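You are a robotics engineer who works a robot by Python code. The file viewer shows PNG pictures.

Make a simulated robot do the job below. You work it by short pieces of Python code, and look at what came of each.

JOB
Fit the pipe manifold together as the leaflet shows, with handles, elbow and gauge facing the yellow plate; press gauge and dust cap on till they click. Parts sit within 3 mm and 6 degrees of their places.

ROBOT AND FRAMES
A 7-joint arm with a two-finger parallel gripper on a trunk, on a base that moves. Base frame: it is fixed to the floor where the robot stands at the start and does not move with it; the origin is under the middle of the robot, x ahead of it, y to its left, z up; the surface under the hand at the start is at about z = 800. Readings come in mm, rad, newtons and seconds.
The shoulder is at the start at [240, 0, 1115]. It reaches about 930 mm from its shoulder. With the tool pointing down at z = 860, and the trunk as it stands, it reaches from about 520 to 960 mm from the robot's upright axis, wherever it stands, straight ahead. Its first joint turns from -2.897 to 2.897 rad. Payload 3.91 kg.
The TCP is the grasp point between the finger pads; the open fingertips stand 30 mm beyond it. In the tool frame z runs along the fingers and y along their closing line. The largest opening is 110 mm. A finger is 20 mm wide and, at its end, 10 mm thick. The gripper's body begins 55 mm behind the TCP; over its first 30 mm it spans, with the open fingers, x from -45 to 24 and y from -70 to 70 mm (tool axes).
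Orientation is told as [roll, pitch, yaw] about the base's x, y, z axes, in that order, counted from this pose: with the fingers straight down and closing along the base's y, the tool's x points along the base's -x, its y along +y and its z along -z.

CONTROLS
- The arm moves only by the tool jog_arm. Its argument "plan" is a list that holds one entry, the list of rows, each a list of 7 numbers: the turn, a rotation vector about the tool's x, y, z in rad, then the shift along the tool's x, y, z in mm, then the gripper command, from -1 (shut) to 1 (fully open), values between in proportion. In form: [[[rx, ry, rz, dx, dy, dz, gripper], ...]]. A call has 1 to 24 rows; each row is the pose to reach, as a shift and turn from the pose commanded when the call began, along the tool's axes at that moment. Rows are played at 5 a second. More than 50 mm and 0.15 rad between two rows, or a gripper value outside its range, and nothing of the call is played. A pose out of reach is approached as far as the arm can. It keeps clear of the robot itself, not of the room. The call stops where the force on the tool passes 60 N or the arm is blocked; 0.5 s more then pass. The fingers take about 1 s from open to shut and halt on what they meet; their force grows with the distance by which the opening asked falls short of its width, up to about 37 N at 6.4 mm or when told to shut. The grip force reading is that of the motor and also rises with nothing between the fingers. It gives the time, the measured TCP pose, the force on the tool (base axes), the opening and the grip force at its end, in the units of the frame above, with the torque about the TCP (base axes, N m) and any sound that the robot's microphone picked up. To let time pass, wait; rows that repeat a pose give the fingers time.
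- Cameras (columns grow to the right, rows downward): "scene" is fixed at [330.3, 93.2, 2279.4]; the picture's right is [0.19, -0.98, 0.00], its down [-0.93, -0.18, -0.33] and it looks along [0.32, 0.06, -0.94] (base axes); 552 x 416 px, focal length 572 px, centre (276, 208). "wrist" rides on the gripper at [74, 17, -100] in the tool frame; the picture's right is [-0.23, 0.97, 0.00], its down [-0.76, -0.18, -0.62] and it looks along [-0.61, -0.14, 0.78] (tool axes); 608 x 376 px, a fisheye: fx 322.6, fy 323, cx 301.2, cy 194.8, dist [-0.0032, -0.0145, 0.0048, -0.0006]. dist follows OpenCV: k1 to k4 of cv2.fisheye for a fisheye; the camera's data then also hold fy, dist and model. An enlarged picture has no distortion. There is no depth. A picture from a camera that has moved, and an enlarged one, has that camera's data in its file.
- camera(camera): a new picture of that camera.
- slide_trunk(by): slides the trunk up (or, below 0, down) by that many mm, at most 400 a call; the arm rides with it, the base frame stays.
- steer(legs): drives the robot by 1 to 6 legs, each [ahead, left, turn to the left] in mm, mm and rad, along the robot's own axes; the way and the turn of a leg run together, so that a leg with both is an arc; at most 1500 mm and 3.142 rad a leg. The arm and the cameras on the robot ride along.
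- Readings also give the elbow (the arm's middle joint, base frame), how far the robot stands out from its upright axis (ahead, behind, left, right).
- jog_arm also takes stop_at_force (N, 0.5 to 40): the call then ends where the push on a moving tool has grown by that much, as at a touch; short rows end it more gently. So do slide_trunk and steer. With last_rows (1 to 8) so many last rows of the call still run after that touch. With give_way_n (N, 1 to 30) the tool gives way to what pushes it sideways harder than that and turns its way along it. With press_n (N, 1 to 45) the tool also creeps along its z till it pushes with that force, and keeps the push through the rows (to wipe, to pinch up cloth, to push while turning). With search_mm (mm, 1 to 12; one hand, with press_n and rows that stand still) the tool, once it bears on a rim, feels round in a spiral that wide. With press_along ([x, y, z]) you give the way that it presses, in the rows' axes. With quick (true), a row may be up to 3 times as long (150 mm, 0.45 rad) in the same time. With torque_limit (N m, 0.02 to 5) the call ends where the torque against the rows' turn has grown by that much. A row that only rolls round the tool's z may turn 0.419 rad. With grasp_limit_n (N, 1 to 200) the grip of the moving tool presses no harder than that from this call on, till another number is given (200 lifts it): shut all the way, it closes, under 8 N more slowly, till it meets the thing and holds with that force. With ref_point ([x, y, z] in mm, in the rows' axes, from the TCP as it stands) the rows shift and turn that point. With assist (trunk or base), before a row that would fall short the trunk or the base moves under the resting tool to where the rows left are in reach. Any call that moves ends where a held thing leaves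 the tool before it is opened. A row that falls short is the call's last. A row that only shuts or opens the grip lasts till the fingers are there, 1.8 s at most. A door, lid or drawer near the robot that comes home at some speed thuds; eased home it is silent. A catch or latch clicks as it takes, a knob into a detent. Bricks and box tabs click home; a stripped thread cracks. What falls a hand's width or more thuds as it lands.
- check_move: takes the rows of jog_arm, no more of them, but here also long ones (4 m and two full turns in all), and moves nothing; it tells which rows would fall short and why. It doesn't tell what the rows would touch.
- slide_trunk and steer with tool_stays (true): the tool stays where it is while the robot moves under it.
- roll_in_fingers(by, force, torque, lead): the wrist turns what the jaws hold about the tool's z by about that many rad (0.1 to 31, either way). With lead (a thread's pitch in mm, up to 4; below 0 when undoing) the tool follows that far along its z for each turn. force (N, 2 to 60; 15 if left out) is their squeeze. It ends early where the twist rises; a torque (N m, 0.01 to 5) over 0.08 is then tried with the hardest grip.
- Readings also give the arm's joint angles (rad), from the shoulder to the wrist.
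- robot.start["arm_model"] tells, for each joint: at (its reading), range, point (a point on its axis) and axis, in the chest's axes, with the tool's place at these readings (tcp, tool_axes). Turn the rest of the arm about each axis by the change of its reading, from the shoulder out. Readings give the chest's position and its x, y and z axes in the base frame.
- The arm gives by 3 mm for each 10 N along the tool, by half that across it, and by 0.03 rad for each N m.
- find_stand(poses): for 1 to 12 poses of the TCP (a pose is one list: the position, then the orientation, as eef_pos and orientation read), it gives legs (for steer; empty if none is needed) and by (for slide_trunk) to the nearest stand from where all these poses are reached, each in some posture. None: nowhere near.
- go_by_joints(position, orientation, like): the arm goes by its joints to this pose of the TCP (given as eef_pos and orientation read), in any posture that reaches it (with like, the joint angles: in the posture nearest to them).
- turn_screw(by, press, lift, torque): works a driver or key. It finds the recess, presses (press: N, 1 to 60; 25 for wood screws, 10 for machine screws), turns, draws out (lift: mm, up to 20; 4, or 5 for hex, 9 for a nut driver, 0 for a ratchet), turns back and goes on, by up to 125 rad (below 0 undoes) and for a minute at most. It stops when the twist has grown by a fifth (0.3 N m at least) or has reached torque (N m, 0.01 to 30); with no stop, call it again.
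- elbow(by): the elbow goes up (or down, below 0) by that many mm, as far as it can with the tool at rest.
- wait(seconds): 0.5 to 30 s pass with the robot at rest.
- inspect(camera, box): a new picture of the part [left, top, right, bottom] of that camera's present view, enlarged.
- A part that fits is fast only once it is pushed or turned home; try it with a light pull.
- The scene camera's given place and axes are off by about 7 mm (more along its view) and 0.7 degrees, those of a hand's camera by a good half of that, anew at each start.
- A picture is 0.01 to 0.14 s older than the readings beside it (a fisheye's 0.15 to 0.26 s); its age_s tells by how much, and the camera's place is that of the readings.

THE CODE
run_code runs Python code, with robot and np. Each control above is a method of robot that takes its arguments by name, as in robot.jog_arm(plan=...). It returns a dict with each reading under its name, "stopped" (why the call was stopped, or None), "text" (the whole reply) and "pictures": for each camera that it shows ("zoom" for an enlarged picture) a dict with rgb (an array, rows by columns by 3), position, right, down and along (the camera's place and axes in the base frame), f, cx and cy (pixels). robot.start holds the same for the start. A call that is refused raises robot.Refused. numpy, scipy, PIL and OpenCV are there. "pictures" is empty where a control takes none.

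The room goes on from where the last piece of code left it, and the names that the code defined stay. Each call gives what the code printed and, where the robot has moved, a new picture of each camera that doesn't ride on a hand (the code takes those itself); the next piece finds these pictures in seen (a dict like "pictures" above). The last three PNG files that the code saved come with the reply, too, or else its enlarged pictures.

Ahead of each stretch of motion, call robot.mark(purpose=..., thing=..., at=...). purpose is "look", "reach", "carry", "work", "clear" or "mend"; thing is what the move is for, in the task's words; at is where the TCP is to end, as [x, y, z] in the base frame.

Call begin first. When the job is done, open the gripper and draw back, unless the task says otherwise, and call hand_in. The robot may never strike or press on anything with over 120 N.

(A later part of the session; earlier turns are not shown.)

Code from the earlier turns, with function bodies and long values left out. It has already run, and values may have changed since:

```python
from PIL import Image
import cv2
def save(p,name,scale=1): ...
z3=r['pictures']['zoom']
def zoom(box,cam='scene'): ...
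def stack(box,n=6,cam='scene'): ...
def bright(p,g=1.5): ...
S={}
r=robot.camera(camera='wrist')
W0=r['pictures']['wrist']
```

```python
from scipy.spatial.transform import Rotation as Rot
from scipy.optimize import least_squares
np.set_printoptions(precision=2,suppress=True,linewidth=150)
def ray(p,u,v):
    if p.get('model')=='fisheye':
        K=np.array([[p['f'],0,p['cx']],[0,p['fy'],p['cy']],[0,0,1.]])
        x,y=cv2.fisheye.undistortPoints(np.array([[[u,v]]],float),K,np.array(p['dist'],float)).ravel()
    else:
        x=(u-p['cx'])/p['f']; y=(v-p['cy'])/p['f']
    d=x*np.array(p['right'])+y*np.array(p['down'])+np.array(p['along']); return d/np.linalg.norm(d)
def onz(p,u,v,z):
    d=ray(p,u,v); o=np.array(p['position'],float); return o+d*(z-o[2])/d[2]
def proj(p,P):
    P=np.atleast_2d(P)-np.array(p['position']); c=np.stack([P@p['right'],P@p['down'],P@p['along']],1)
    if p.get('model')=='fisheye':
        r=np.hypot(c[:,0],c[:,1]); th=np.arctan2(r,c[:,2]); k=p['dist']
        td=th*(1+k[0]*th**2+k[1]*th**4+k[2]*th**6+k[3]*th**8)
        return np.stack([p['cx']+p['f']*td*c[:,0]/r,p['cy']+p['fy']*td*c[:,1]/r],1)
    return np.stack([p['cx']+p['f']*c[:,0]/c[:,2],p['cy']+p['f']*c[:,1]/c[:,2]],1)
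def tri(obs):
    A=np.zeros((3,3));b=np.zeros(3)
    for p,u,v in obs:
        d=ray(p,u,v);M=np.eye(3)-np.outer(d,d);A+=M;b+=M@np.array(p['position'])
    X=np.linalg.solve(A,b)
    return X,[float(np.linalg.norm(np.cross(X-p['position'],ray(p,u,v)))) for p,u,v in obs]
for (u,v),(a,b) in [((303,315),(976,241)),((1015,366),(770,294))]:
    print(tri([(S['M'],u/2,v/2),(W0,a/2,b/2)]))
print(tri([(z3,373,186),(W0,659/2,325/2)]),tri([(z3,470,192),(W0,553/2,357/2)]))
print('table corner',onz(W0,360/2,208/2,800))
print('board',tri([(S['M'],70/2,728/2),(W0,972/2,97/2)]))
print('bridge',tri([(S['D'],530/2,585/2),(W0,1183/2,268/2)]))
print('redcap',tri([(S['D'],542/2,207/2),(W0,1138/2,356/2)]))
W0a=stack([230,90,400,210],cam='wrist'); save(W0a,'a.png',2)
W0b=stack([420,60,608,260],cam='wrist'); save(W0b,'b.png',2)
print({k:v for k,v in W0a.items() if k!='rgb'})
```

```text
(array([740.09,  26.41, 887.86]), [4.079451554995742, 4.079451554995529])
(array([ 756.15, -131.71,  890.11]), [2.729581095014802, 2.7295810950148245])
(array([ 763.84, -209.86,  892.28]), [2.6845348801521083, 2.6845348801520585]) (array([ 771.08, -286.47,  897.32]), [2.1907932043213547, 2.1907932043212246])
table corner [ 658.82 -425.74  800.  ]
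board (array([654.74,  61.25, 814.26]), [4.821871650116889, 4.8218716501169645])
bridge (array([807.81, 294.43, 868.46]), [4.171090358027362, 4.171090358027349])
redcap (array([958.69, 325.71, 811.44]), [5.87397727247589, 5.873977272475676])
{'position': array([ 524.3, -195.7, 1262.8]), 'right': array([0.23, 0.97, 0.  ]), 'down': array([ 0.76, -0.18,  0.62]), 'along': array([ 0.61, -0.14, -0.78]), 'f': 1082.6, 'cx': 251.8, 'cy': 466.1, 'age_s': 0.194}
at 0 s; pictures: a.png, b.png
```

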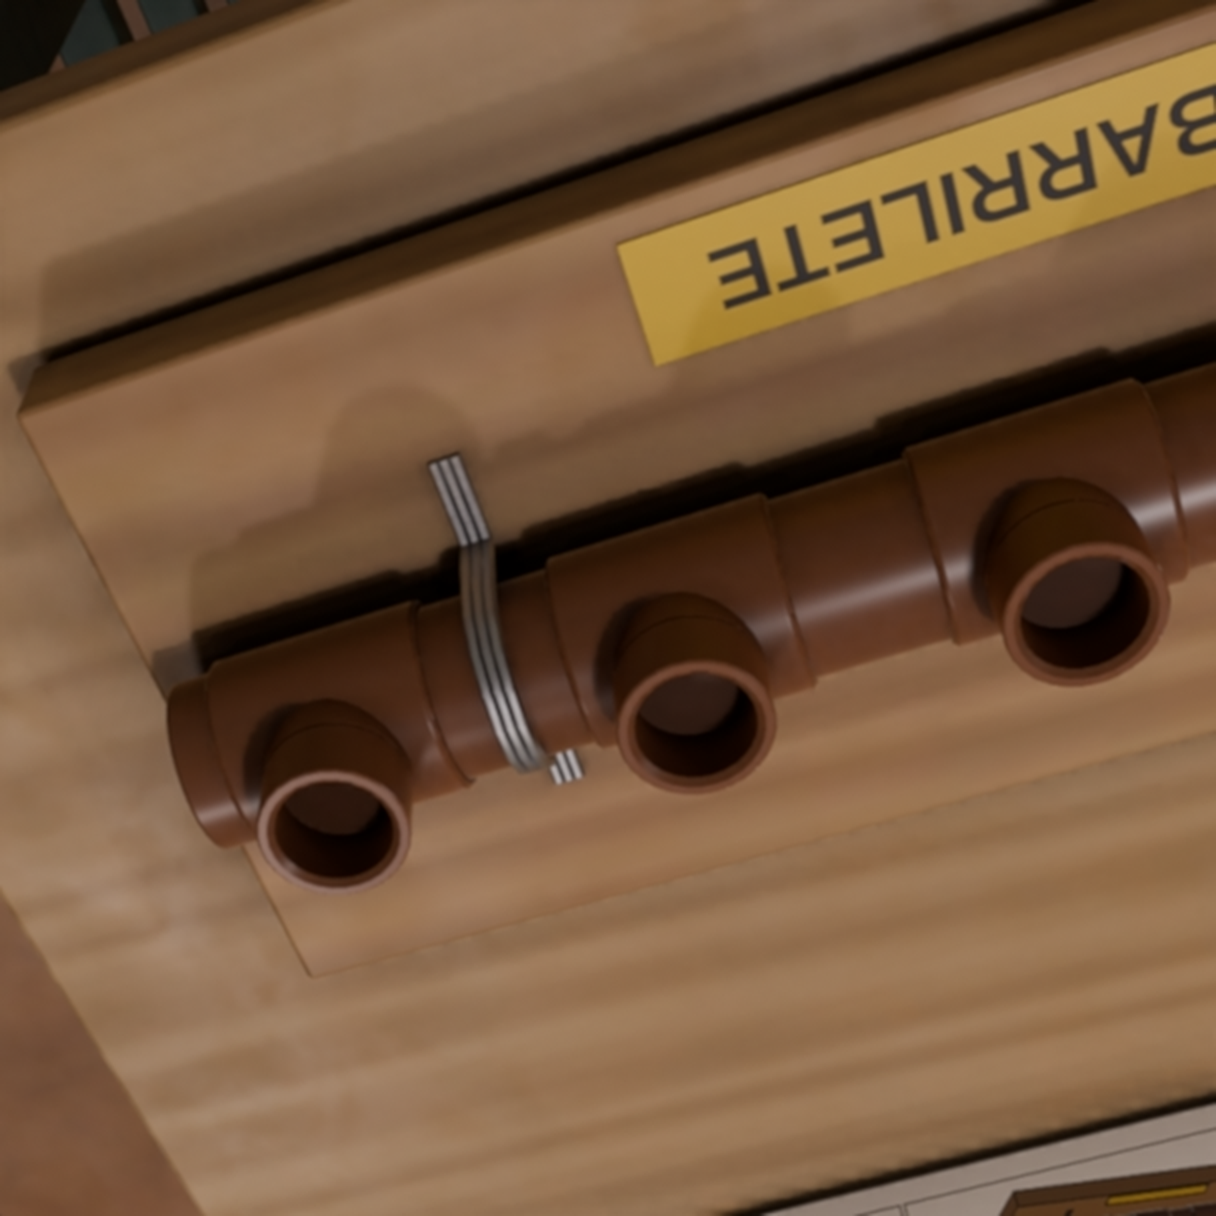

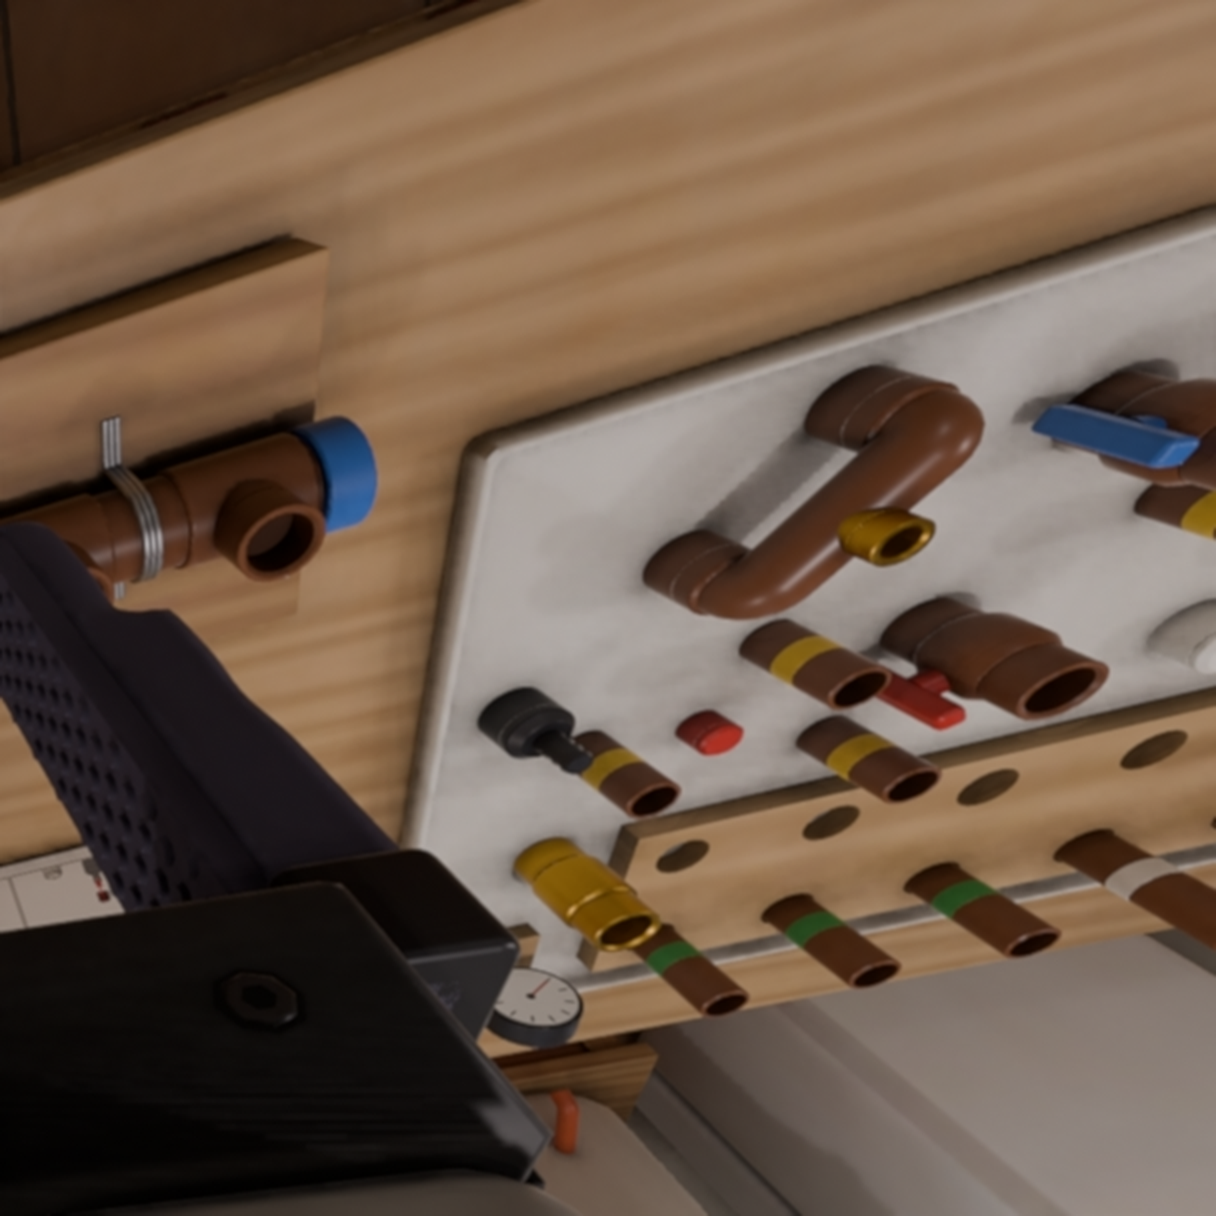

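```python
sc=robot.start['pictures']['scene']
for n,(u,v) in dict(tabFL=(76,290),tabFR=(497,316),tabBL=(115,64),tabBR=(492,86),t2FR=(77,274),trayFL=(100,231),trayFR=(283,238),trayBL=(122,88),trayBR=(291,96)).items(): print(n,onz(sc,u,v,800))
print('leaflet bottom',onz(sc,319,174,800),onz(sc,470,183,800))
# top centres (2x px), assumed heights
tops=dict(w1=('A',212,135,905),w2=('A',531,150,905),g1=('A',864,210,885),g2=('B',150,152,885),g3=('B',468,166,885),g4=('A',186,461,885),
 brass=('B',732,520,872),gauge=('B',852,190,875),y1=('D',334,67,860),y2=('D',709,188,860),y3=('D',464,307,860),y4=('C',664,392,860),
 redA=('C',518,632,872),redB=('C',979,227,872),blue=('C',826,591,872),union=('C',233,211,872),wcap=('C',538,98,826),elbow=('C',190,570,850),
 dust=('D',542,208,818),barb=('D',834,315,855),bridge=('D',530,585,868))
for n,(k,u,v,z) in tops.items(): print(n,onz(S[k],u/2,v/2,z))
def triw(k,u,v,a,b): return tri([(S[k],u/2,v/2),(W0b,a/2,b/2)])
for n,a in dict(y1=('D',334,67,912,783),y2=('D',709,188,652,798),y3=('D',464,307,859,688),redB=('C',979,227,1061,689),brass=('B',732,520,627,930),g3=('B',468,166,723,1002),g2=('B',150,152,874,973),g1=('A',864,210,1033,941),bridge=('D',530,585,903,541),dust=('D',542,208,718,738),s1=('M',303,315,281,541)).items():
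    print(n,triw(*a))
save(stack([0,200,552,416],n=2),'a.png',2)
```

```text
tabFL [517.62 661.36 800.  ]
tabFR [ 658.19 -422.58  800.  ]
tabBL [1198.43  754.18  800.  ]
tabBR [1337.25 -364.68  800.  ]
t2FR [558.97 671.67 800.  ]
trayFL [684.48 646.44 800.  ]
trayFR [758.98 156.75 800.  ]
trayBL [1122.71  710.61  800.  ]
trayBR [1191.08  214.38  800.  ]
leaflet bottom [961.42  92.34 800.  ] [1014.41 -325.18  800.  ]
w1 [1067.19  645.17  905.  ]
w2 [1077.24  572.4   905.  ]
g1 [1087.36  499.61  885.  ]
g2 [1097.72  426.5   885.  ]
g3 [1108.07  353.51  885.  ]
g4 [994.62 635.82 885.  ]
brass [1036.77  277.13  872.  ]
gauge [1124.37  266.38  875.  ]
y1 [967.94 396.8  860.  ]
y2 [949.07 269.39 860.  ]
y3 [893.96 337.34 860.  ]
y4 [846.38 484.79 860.  ]
redA [770.02 501.75 872.  ]
redB [903.52 411.43 872.  ]
blue [796.06 426.41 872.  ]
union [870.56 606.53 872.  ]
wcap [936.94 550.13 826.  ]
elbow [777.33 597.36 850.  ]
dust [949.93 327.06 818.  ]
barb [915.55 222.11 855.  ]
bridge [803.81 295.71 868.  ]
y1 (array([979.07, 396.49, 849.21]), [6.501141189738983, 6.50114118973907])
y2 (array([959.33, 267.72, 849.66]), [6.167686862184847, 6.167686862184459])
y3 (array([904.22, 336.47, 850.54]), [6.686062757647767, 6.686062757647835])
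redB (array([913.17, 410.85, 864.57]), [6.7074868998711805, 6.70748689987103])
brass (array([1045.2 ,  274.37,  866.48]), [6.287074954513198, 6.287074954513384])
g3 (array([1123.61,  352.64,  868.69]), [7.123053948635002, 7.123053948634906])
g2 (array([1113.57,  426.68,  868.9 ]), [7.470215427839521, 7.470215427839962])
g1 (array([1103.8 ,  501.19,  868.2 ]), [7.617598747965256, 7.6175987479651655])
bridge (array([810.14, 294.02, 867.12]), [6.077542484706383, 6.077542484706183])
dust (array([957.55, 324.84, 814.68]), [6.49915549271348, 6.499155492713217])
s1 (array([739.9,  26.4, 888.9]), [4.197265704367486, 4.197265704367716])
at 0 s; pictures: a.png
```

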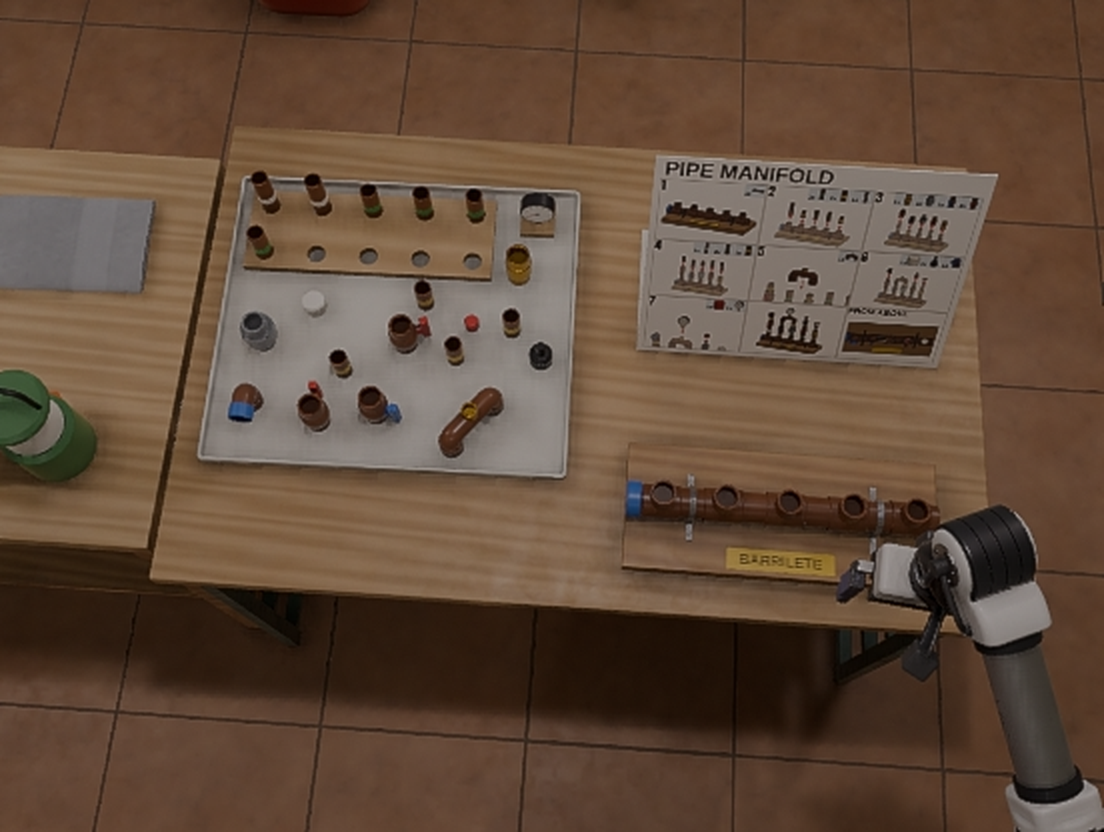

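```python
save(bright(stack([0,250,220,416],n=4),2.2),'a.png',2)
save(bright(stack([330,250,552,416],n=4),2.2),'b.png',2)
save(bright(stack([200,0,608,130],n=4,cam='wrist'),2.5),'c.png',2)
print(onz(sc,149,322,0),onz(sc,418,341,0))
P=[[1082,645,900,0,0,-1.0],[1082,645,980,0,0,-1.0],[771,-286,1100,0,0,-2.0],[771,-286,910,0,0,-2.0],[752,-92,1170,0,0,-1.47],[740,26,940,0,0,-2],[810,295,860,0,0,-0.7],[1135,265,880,0,0,-1.47],[780,597,850,0,0,3.2]]
print(robot.find_stand(poses=P))
```

```text
[551.16 646.78   0.  ] [ 679.28 -404.59    0.  ]
{'stopped': None, 'text': 'legs: [[300.0, 300.0, 0.0]]\nby: 0.0', 'legs': [[300.0, 300.0, 0.0]], 'by': 0.0, 'pictures': {}}
at 0 s; pictures: scene, a.png, b.png, c.png
```

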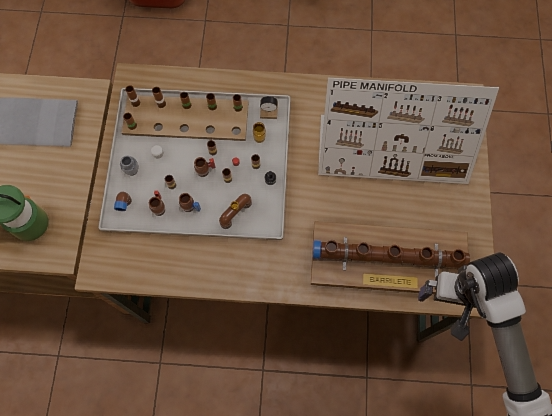

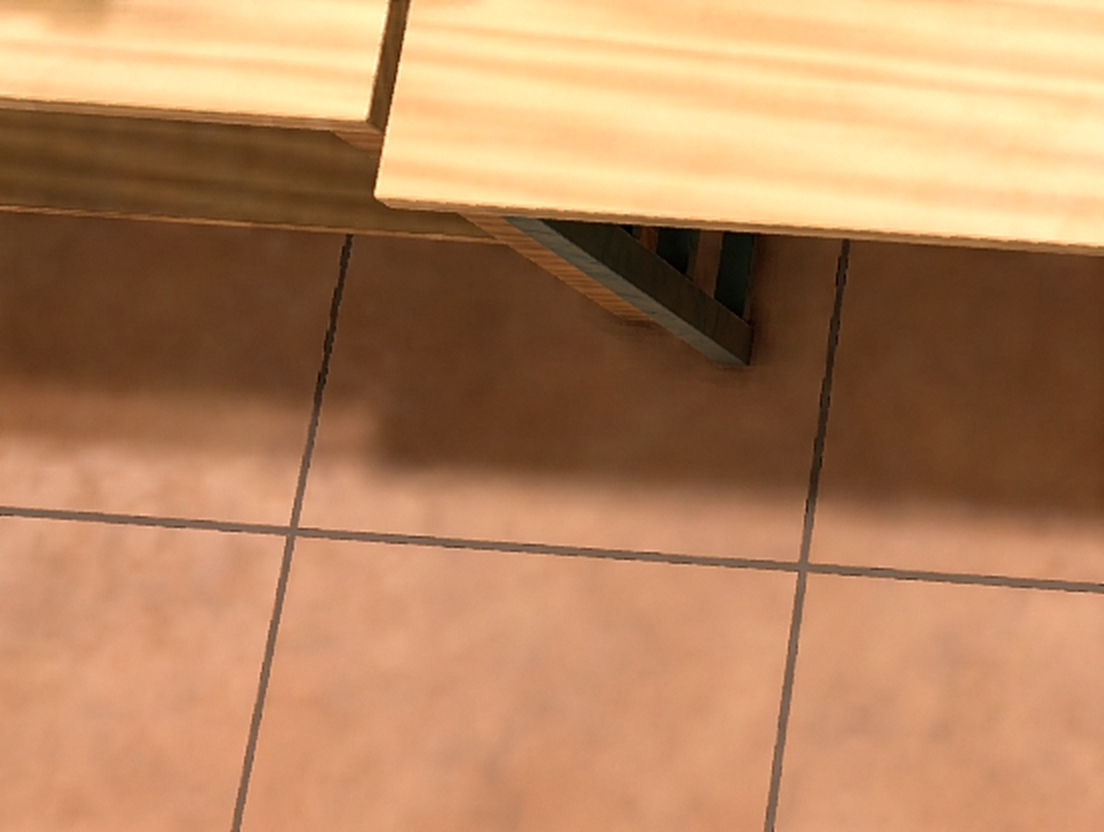

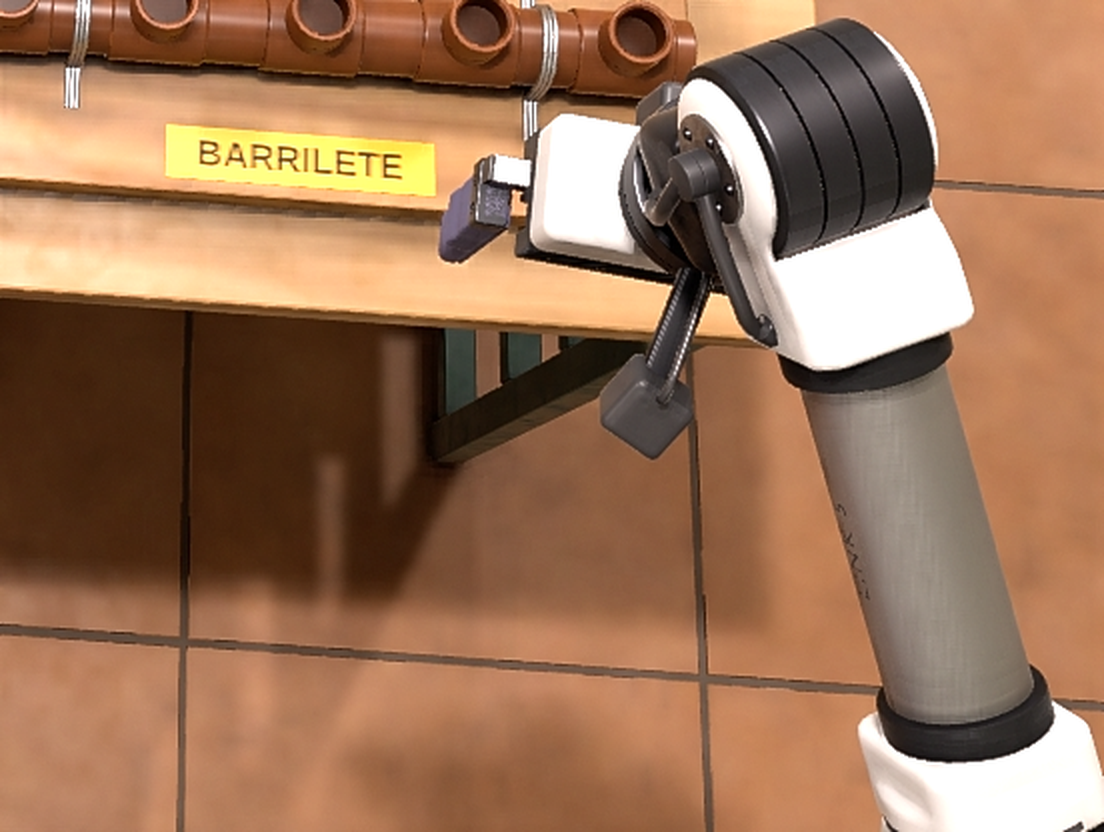

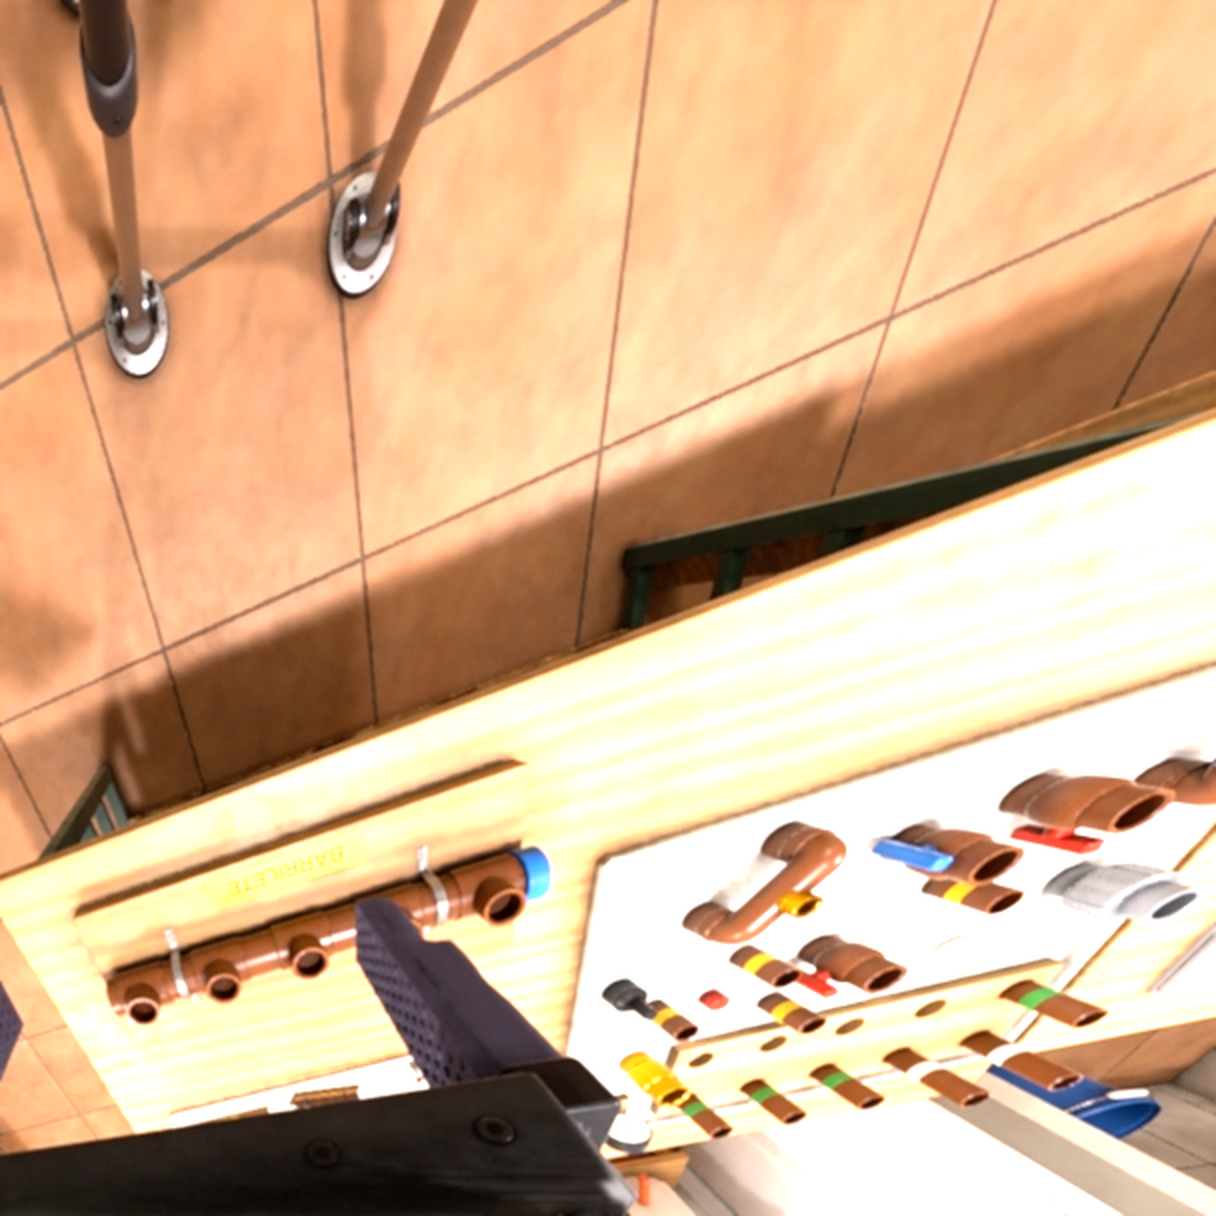

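```python
p=zoom([200,0,608,130],'wrist')
for u,v in [(137,320),(365,232),(628,560),(108,768)]: print(onz(p,u/2,v/2,0))
save(bright(stack([0,0,608,100],n=3,cam='wrist'),2),'a.png',2)
r=robot.camera(camera='wrist'); save(bright(r['pictures']['wrist'],1.8),'b.png',2)
```

```text
[ 123.14 -170.61    0.  ]
[126.32 169.95   0.  ]
[586.48 652.04   0.  ]
[ 694.65 -408.72    0.  ]
at 0 s; pictures: a.png, b.png
```

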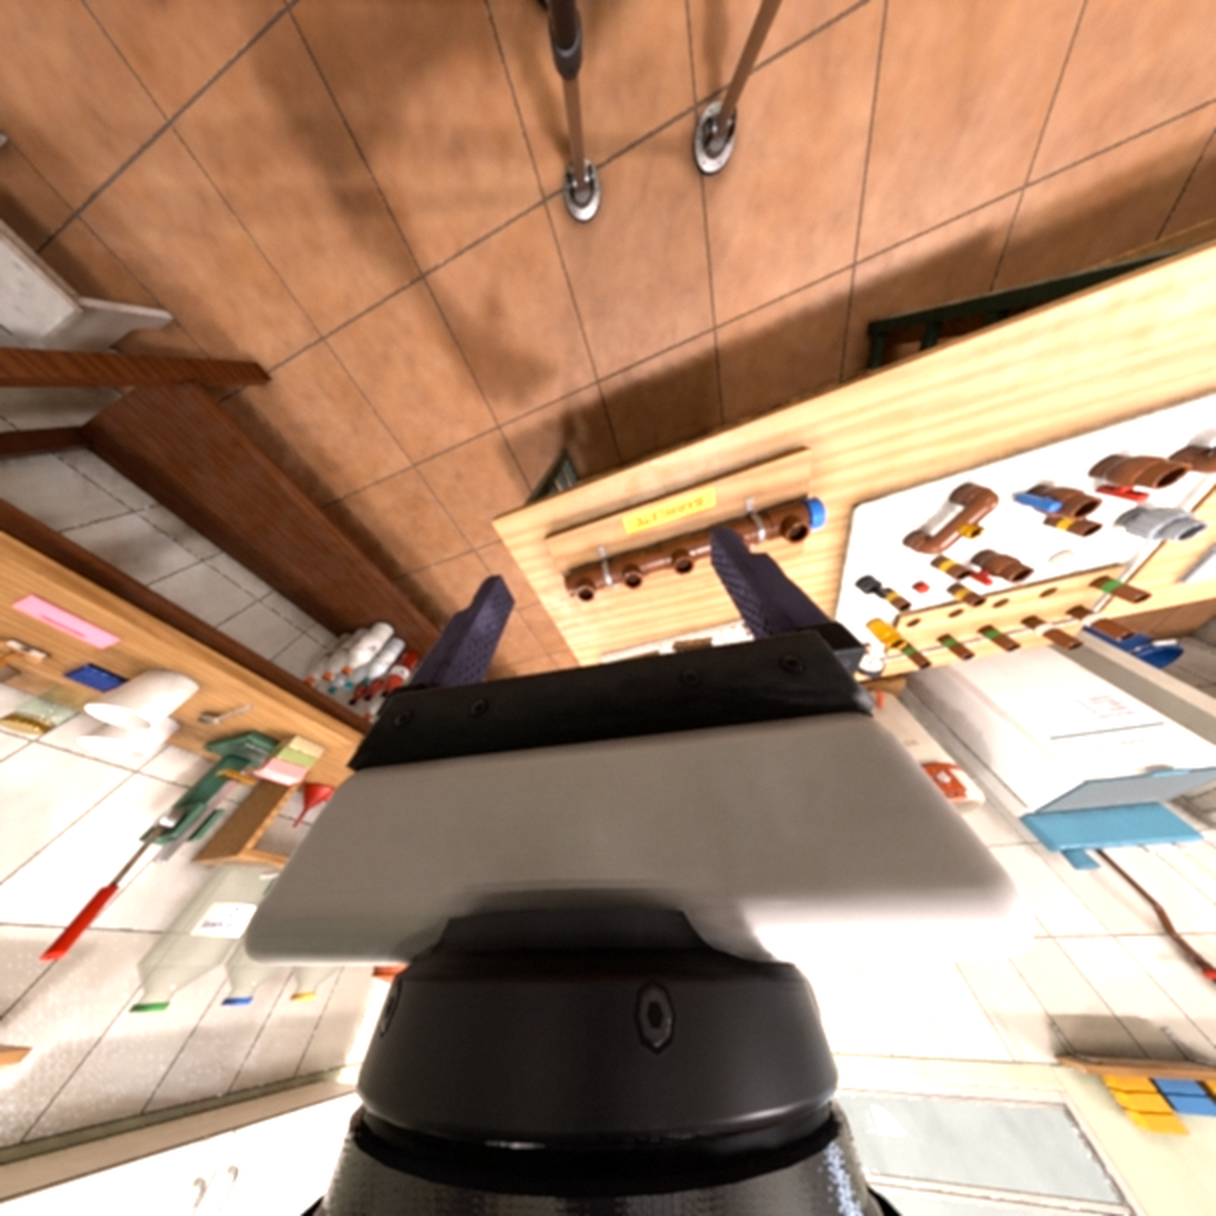

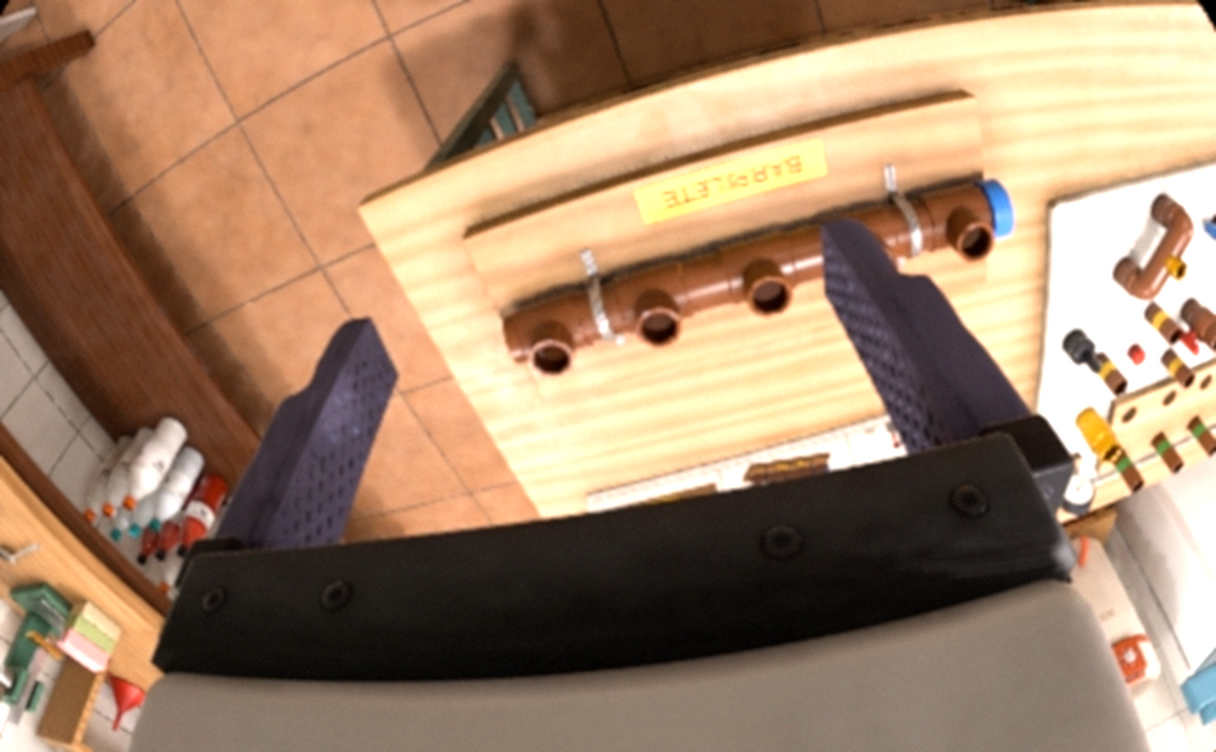

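```python
from scipy.ndimage import map_coordinates, gaussian_filter
CAL={'scene':np.zeros(6),'wrist':np.zeros(6)}   # rotvec (cam frame), shift (cam frame)
def fix(p,cal=None):
    c=CAL[p['cam']] if cal is None else cal
    M=np.stack([p['right'],p['down'],p['along']],1).astype(float)
    U,_,Vt=np.linalg.svd(M); M=U@Vt
    q=dict(p); q['position']=np.array(p['position'],float)+M@c[3:]
    M2=M@Rot.from_rotvec(c[:3]).as_matrix()
    q['right'],q['down'],q['along']=M2.T
    return q
def full(cam):
    p=dict(robot.camera(camera=cam)['pictures'][cam]); p['cam']=cam; return p
def look(cam,P,half=30,n=3,base=None):
    b=fix(base if base is not None else full(cam))
    uv=proj(b,P)[0]; d=np.linalg.norm(np.array(P)-b['position']); h=max(half*b['f']/d, 46 if cam=='scene' else 45)
    Wd,Ht=(552,416) if cam=='scene' else (608,376)
    hv=h*(416/552 if cam=='scene' else 1)
    box=[max(0,uv[0]-h),max(0,uv[1]-hv),min(Wd,uv[0]+h),min(Ht,uv[1]+hv)]
    p=stack(box,n,cam); p['cam']=cam; return p
def circ(C,r,a): return np.array(C,float)+r*np.stack([np.cos(a),np.sin(a),0*a],1)
def rays(q,uv):
    d=((uv[:,0]-q['cx'])/q['f'])[:,None]*q['right']+((uv[:,1]-q['cy'])/q['f'])[:,None]*q['down']+q['along']; return d
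def plane(q,uv,z):
    d=rays(q,uv); return q['position']+d*((z-q['position'][2])/d[:,2])[:,None]
def samp(img,uv):
    return np.stack([map_coordinates(img[...,c],[uv[...,1]-.5,uv[...,0]-.5],order=1,mode='nearest') for c in range(3)],-1)
def prep(p):
    if 'g' not in p: p['g']=gaussian_filter(np.sqrt(np.asarray(p['rgb'],float)+4),(0.8,0.8,0))
    return p['g']
def profile(p,C,rs,a):
    q=fix(p); P=np.array(C,float)+rs[None,:,None]*np.stack([np.cos(a),np.sin(a),0*a],1)[:,None,:]
    uv=proj(q,P.reshape(-1,3)).reshape(len(a),len(rs),2); return samp(prep(p),uv),uv
def coarse(p,C,r,rng=8,step=0.7,pol=1,arc=None,rout=None):
    # best horizontal shift of a circle (inner rim: brighter outside)
    q=fix(p); a=np.linspace(0,2*np.pi,40,endpoint=False) if arc is None else arc
    g=prep(p); gx=np.arange(-rng,rng+1e-6,step); D=np.array([(x,y,0) for x in gx for y in gx])
    def ring(rr): return samp(g,proj(q,(circ(C,rr,a)[None]+D[:,None]).reshape(-1,3)).reshape(len(D),len(a),2))
    def sc_(rr,pol):
        df=ring(rr+0.7)-ring(rr-0.7)
        s=np.linalg.norm(df,axis=-1) if pol==0 else pol*df.sum(-1)/1.7
        return np.clip(s,-1,2.0).mean(1)
    s=sc_(r,pol)
    if rout: s=s+sc_(rout,0)
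    return np.array(C,float)+D[np.argmax(s)]
def edges(p,C,r,w=1.5,pol=1,arc=None,thr=0.25):
    a=np.linspace(0,2*np.pi,90,endpoint=False) if arc is None else arc
    rs=r+np.arange(-w,w+1e-6,0.05); I,uv=profile(p,C,rs,a)
    G=np.gradient(I,axis=1)/0.05
    s=np.linalg.norm(G,axis=-1) if pol==0 else pol*G.sum(-1)/1.7
    s=gaussian_filter(s,(0,2))
    k=np.argmax(s,1); ok=(k>1)&(k<len(rs)-2)&(s[np.arange(len(a)),k]>thr*4)
    return uv[np.arange(len(a)),k][ok]
def fitxy(p,uv,z,C0,r0,free_r=True):
    X=plane(fix(p),uv,z)[:,:2]
    f=lambda x: np.linalg.norm(X-x[:2],axis=1)-(x[2] if free_r else r0)
    s=least_squares(f,[C0[0],C0[1],r0],loss='cauchy',f_scale=0.15); res=f(s.x)
    return np.array([s.x[0],s.x[1],z]),s.x[2],res
def rim(p,C,r,rng=8,pol=1,arc=None,rout=None,free_r=True,w=1.5):
    C=coarse(p,C,r,rng,pol=pol,arc=arc,rout=rout) if rng else np.array(C,float)
    for ww in (w,0.7):
        uv=edges(p,C,r,ww,pol,arc); C,r,res=fitxy(p,uv,C[2],C,r,free_r)
    ok=np.abs(res)<0.35
    return dict(C=C,r=r,uv=uv[ok],n=int(ok.sum()),sd=float(res[ok].std()),p=p)
def draw(p,circles=(),pts=(),g=1.4,scale=1):
    im=np.clip(np.asarray(p['rgb'],float)*g,0,255).astype(np.uint8)
    if scale!=1: im=cv2.resize(im,None,fx=scale,fy=scale,interpolation=cv2.INTER_CUBIC)
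    im=np.ascontiguousarray(im); q=fix(p)
    for C,r in circles:
        for u,v in proj(q,circ(C,r,np.linspace(0,2*np.pi,48,endpoint=False))): cv2.circle(im,(int((u*scale-.5)*16),int((v*scale-.5)*16)),12,(0,255,255),-1,cv2.LINE_AA,4)
    for u,v in pts: cv2.circle(im,(int(u*scale),int(v*scale)),1,(0,255,0),-1)
    return im
def tile(ims,name,cols=4,size=300):
    ims=[cv2.resize(i,(size,int(size*i.shape[0]/i.shape[1])),interpolation=cv2.INTER_AREA) for i in ims]
    h=max(i.shape[0] for i in ims); rows=(len(ims)+cols-1)//cols
    T=np.zeros((rows*h,cols*size,3),np.uint8)
    for k,i in enumerate(ims): T[(k//cols)*h:(k//cols)*h+i.shape[0],(k%cols)*size:(k%cols+1)*size]=i
    Image.fromarray(T).save(name)
def crop(im,p,C,half,scale=1):
    q=fix(p); uv=proj(q,C)[0]*scale; h=int(half*q['f']/((np.array(C)-q['position'])@q['along'])*scale)
    return cv2.getRectSubPix(im,(2*h,2*h),(float(uv[0]),float(uv[1])))
for k in S: S[k]['cam']='scene'
Z0=dict(w1=888,w2=888,g1=868,g2=868,g3=868,g4=868,brass=866,y1=850,y2=850,y3=850,y4=850,redA=865,redB=865,blue=865,union=868,bridge=867)
PC={n:onz(S[tops[n][0]],tops[n][1]/2,tops[n][2]/2,Z0[n]) for n in Z0}
for i,(u,v) in enumerate([(81,165),(179,172),(277,179),(373,186),(470,192)]): PC['s%d'%(i+1)]=onz(z3,u,v,888)
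RI={n:(10.6 if n[0] in 'wgy' else 13.0) for n in PC}; RI['bridge']=8
sb=full('scene'); SC0={}; ims=[]; OBS=[]
for n in PC:
    p=look('scene',PC[n],n=4,base=sb); SC0[n]=p
    f=rim(p,PC[n],RI[n],rng=3); print(n,f['C'],round(f['r'],2),f['n'],round(f['sd'],2))
    OBS.append((n,p,f['uv'])); PC[n]=f['C']
    ims.append(crop(draw(p,[(f['C'],f['r'])],scale=2),p,f['C'],24,2))
tile(ims,'a.png',6,200)
```

```text
w1 [1076.55  652.52  888.  ] 10.27 90 0.07
w2 [1086.8   578.62  888.  ] 10.27 90 0.07
g1 [1097.05  504.71  868.  ] 10.27 90 0.07
g2 [1107.32  430.77  868.  ] 10.28 90 0.08
g3 [1117.59  356.84  868.  ] 10.26 90 0.08
g4 [1002.75  642.49  868.  ] 10.28 90 0.08
brass [1038.35  277.79  866.  ] 12.94 69 0.17
y1 [972.08 399.15 850.  ] 10.28 90 0.08
y2 [953.6  270.57 850.  ] 10.29 90 0.08
y3 [898.04 339.32 850.  ] 10.29 90 0.07
y4 [849.92 487.86 850.  ] 10.28 90 0.07
redA [771.88 503.34 865.  ] 12.61 82 0.08
redB [905.73 412.73 865.  ] 12.59 86 0.08
blue [797.47 428.01 865.  ] 12.63 86 0.08
union [871.52 607.55 868.  ] 12.57 90 0.1
bridge [804.43 295.92 867.  ] 8.4 88 0.07
s1 [735.07  27.81 888.  ] 13.15 64 0.16
s2 [744.41 -50.96 888.  ] 13.14 65 0.16
s3 [ 753.72 -130.    888.  ] 13.09 64 0.16
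s4 [ 762.97 -209.13  888.  ] 13.05 65 0.15
s5 [ 772.38 -288.01  888.  ] 13.04 64 0.14
at 0 s; pictures: a.png
```

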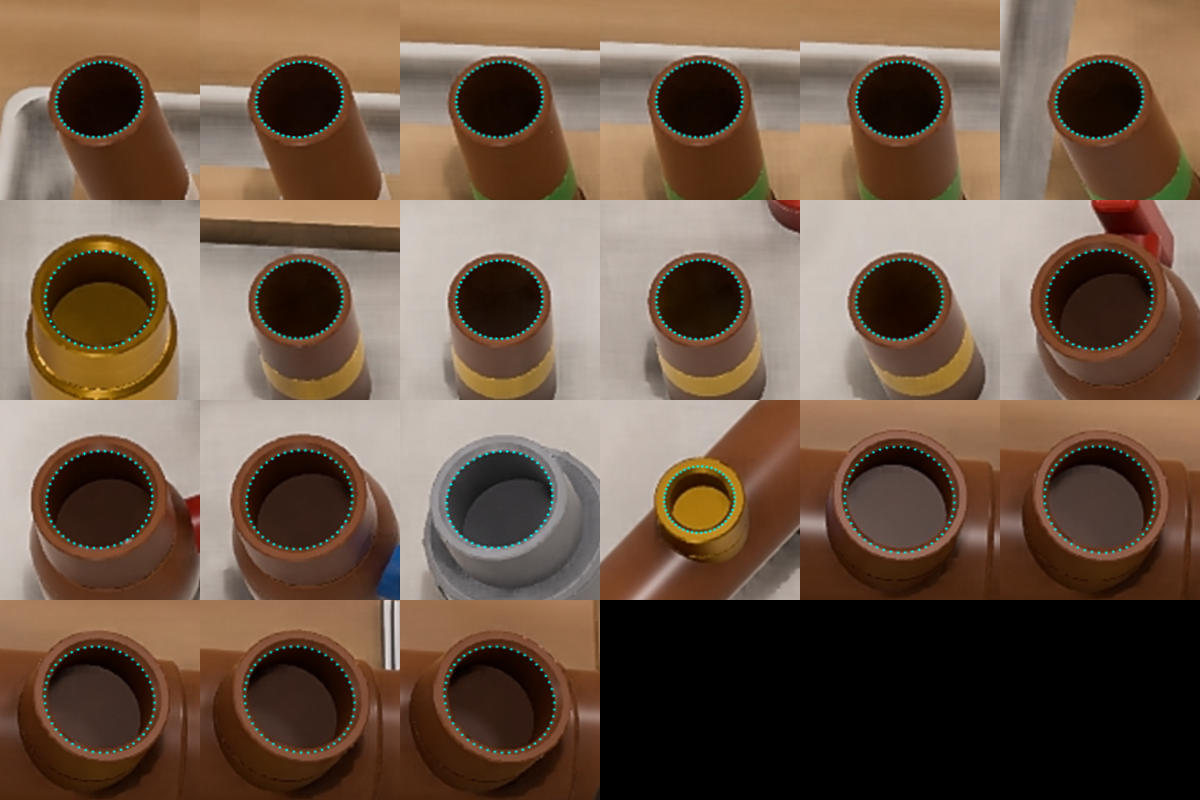

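```python
RI={n:(10.3 if n[0] in 'wgy' else 12.65) for n in PC}; RI['bridge']=8.4
for i in range(1,6): RI['s%d'%i]=13.1
def survey(names,rng=4,shift=None,keep=True,name='a.png',half=30):
    wb=full('wrist'); ims=[]; out={}
    for n in names:
        C=PC[n]+(0 if shift is None else shift(n))
        p=look('wrist',C,half=half,n=2,base=wb)
        f=rim(p,C,RI[n],rng=rng,free_r=True); print(n,f['C'],'d',(f['C']-PC[n])[:2],round(f['r'],2),f['n'],round(f['sd'],2))
        out[n]=f
        ims.append(crop(draw(p,[(f['C'],f['r'])],scale=2),p,f['C'],24,2))
    tile(ims,name,6,200); return out
o0=survey(['s1','s3','s4','s5','bridge','y1','y2','y3','redB','g1','g2','g3'],rng=9,shift=lambda n:np.array([7,0,0]) if n[0]=='s' else np.array([15,-8,0]))
```

```text
s1 [745.39  25.5  888.  ] d [10.32 -2.31] 12.59 89 0.08
s3 [ 762.47 -133.1   888.  ] d [ 8.75 -3.1 ] 12.68 83 0.08
s4 [ 771.02 -212.68  888.  ] d [ 8.05 -3.55] 12.69 83 0.08
s5 [ 779.57 -292.38  888.  ] d [ 7.19 -4.37] 12.77 81 0.1
bridge [819.8  294.19 867.  ] d [15.37 -1.73] 9.04 40 0.15
y1 [988.44 396.67 850.  ] d [16.36 -2.49] 10.13 89 0.13
y2 [968.56 268.07 850.  ] d [14.97 -2.5 ] 10.05 85 0.13
y3 [913.23 337.6  850.  ] d [15.19 -1.72] 10.16 87 0.14
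redB [921.72 410.17 865.  ] d [15.99 -2.56] 12.09 51 0.16
g1 [1117.01  503.74  868.  ] d [19.96 -0.98] 10.21 84 0.15
g2 [1126.68  429.41  868.  ] d [19.36 -1.37] 10.12 79 0.16
g3 [1136.64  355.19  868.  ] d [19.06 -1.65] 9.95 64 0.16
at 0 s; pictures: a.png
```

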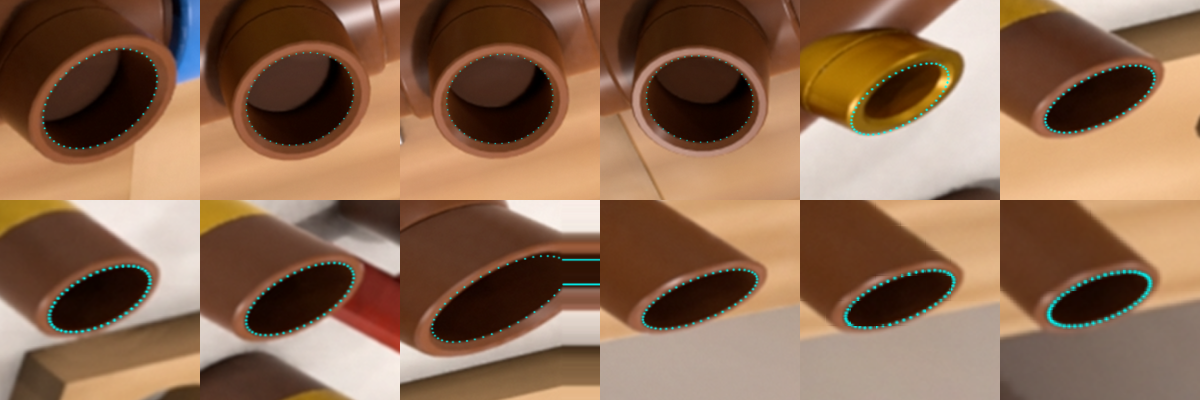

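```python
for n in ['s1','s3','s4','s5','y1','y2','y3','g1','g2','g3']: OBS.append((n,o0[n]['p'],o0[n]['uv']))
for n in ['elbow','wcap','dust','barb','gauge']:
    k,u,v,z=tops[n]; SC0[n]=look('scene',onz(S[k],u/2,v/2,z),n=5,base=sb)
th=0.133; D=np.array([208.,303.]); h=-0.003+th/2
al=np.array([[np.cos(h),np.sin(h)],[-np.sin(h),np.cos(h)]])@D/(np.sin(th/2)/(th/2))
robot.mark(purpose='reach',thing='white-banded pipe',at=[826,168,1163])
last=robot.steer(legs=[[float(al[0]),float(al[1]),th]]); print(last['text'])
save(full('wrist'),'a.png',2)
```

```text
time_s: 2.9
eef_pos: [828.4, 168.9, 1162.6]
orientation: [0.0, 0.0, 0.136]
force: [-0.5, 1.1, 0.3]
wrist_torque: [-0.01, -0.03, -0.03]
width: 110.1
grasp_force: 0.1
joint angles: [1.494, 1.801, -1.058, 1.859, -1.175, 1.974, -2.635]
elbow: [549.4, -0.1, 1216.6]
trunk travel left (down, up): [-630.0, 53.0]
robot x, y, heading: [204.7, 296.9, 0.136]
stands out: [647.0, 340.0, 340.0, 413.0]
chest position: [345.4, 318.7, 1114.9]
chest axes: [[0.9909, 0.1349, 0.0003], [-0.1349, 0.9909, 0.0003], [-0.0002, -0.0003, 1.0]]
at 3 s; pictures: scene, a.png
```

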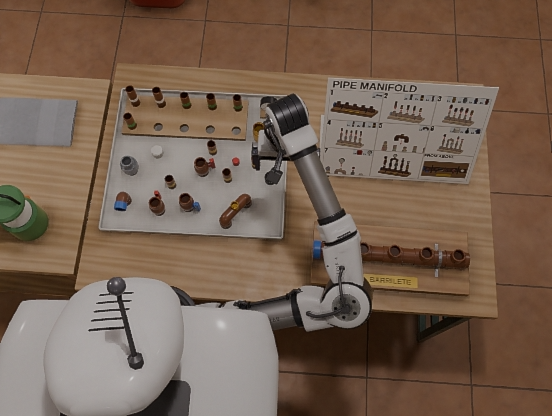

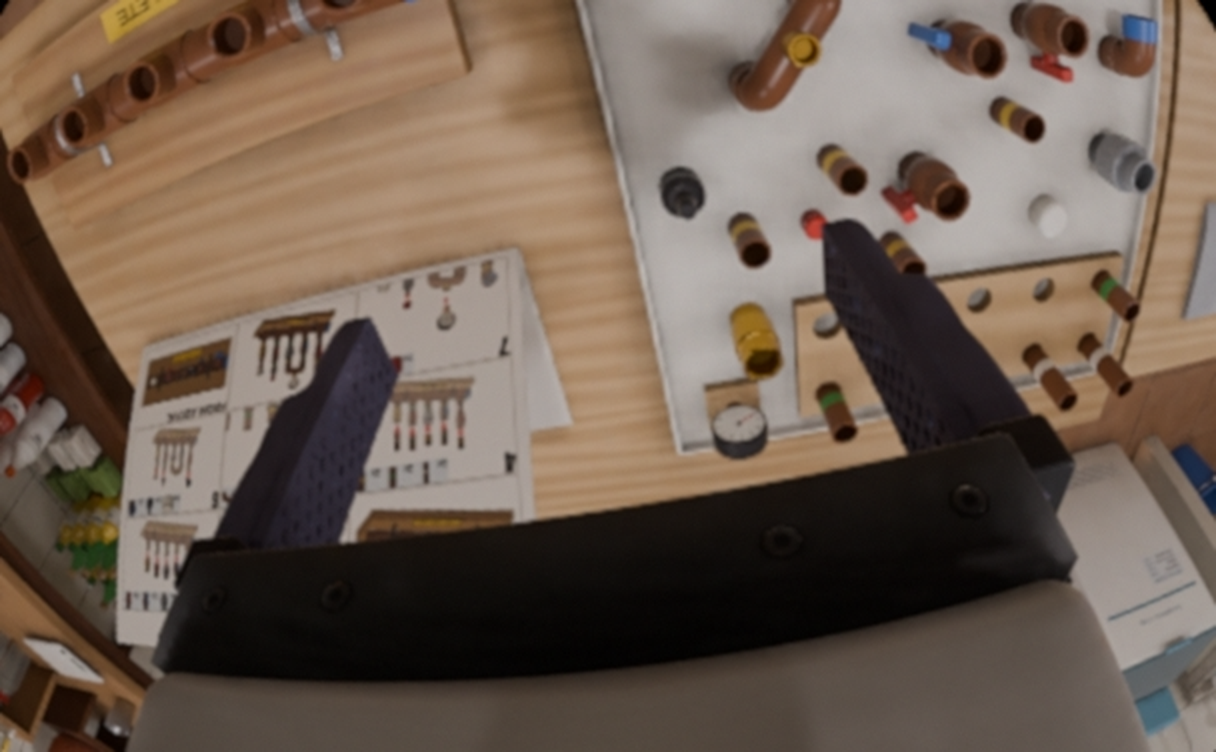

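```python
o1=survey(['s2','s3','s4','s5','bridge','y2','y3','y4','redA','redB','blue','union','brass','g3','g4','w1','w2'],rng=8,shift=lambda n:np.array([7,0,0]) if n[0]=='s' else np.array([12,-3,0]))
```

```text
s2 [752.22 -54.54 888.  ] d [ 7.81 -3.58] 12.76 75 0.1
s3 [ 760.41 -134.61  888.  ] d [ 6.69 -4.61] 12.71 90 0.09
s4 [ 768.59 -214.81  888.  ] d [ 5.62 -5.69] 12.63 89 0.1
s5 [ 776.72 -295.27  888.  ] d [ 4.35 -7.25] 12.64 90 0.09
bridge [816.99 294.67 867.  ] d [12.56 -1.26] 8.46 90 0.02
y2 [967.93 267.13 850.  ] d [14.33 -3.44] 10.43 90 0.03
y3 [912.42 337.18 850.  ] d [14.39 -2.14] 10.38 90 0.03
y4 [865.87 487.71 850.  ] d [15.94 -0.14] 10.26 90 0.07
redA [787.18 503.85 865.  ] d [15.3  0.5] 12.66 87 0.1
redB [921.31 411.14 865.  ] d [15.58 -1.59] 12.7 90 0.05
blue [811.96 427.69 865.  ] d [14.49 -0.31] 12.71 86 0.07
union [889.64 605.56 868.  ] d [18.12 -1.99] 12.43 90 0.14
brass [1054.11  273.2   866.  ] d [15.76 -4.59] 12.94 75 0.12
g3 [1136.47  352.83  868.  ] d [18.88 -4.01] 10.37 90 0.06
g4 [1023.11  643.63  868.  ] d [20.36  1.15] 10.28 85 0.14
w1 [1097.99  653.17  888.  ] d [21.45  0.65] 10.28 43 0.14
w2 [1106.64  579.27  888.  ] d [19.84  0.66] 10.74 29 0.16
at 3 s; pictures: a.png
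```

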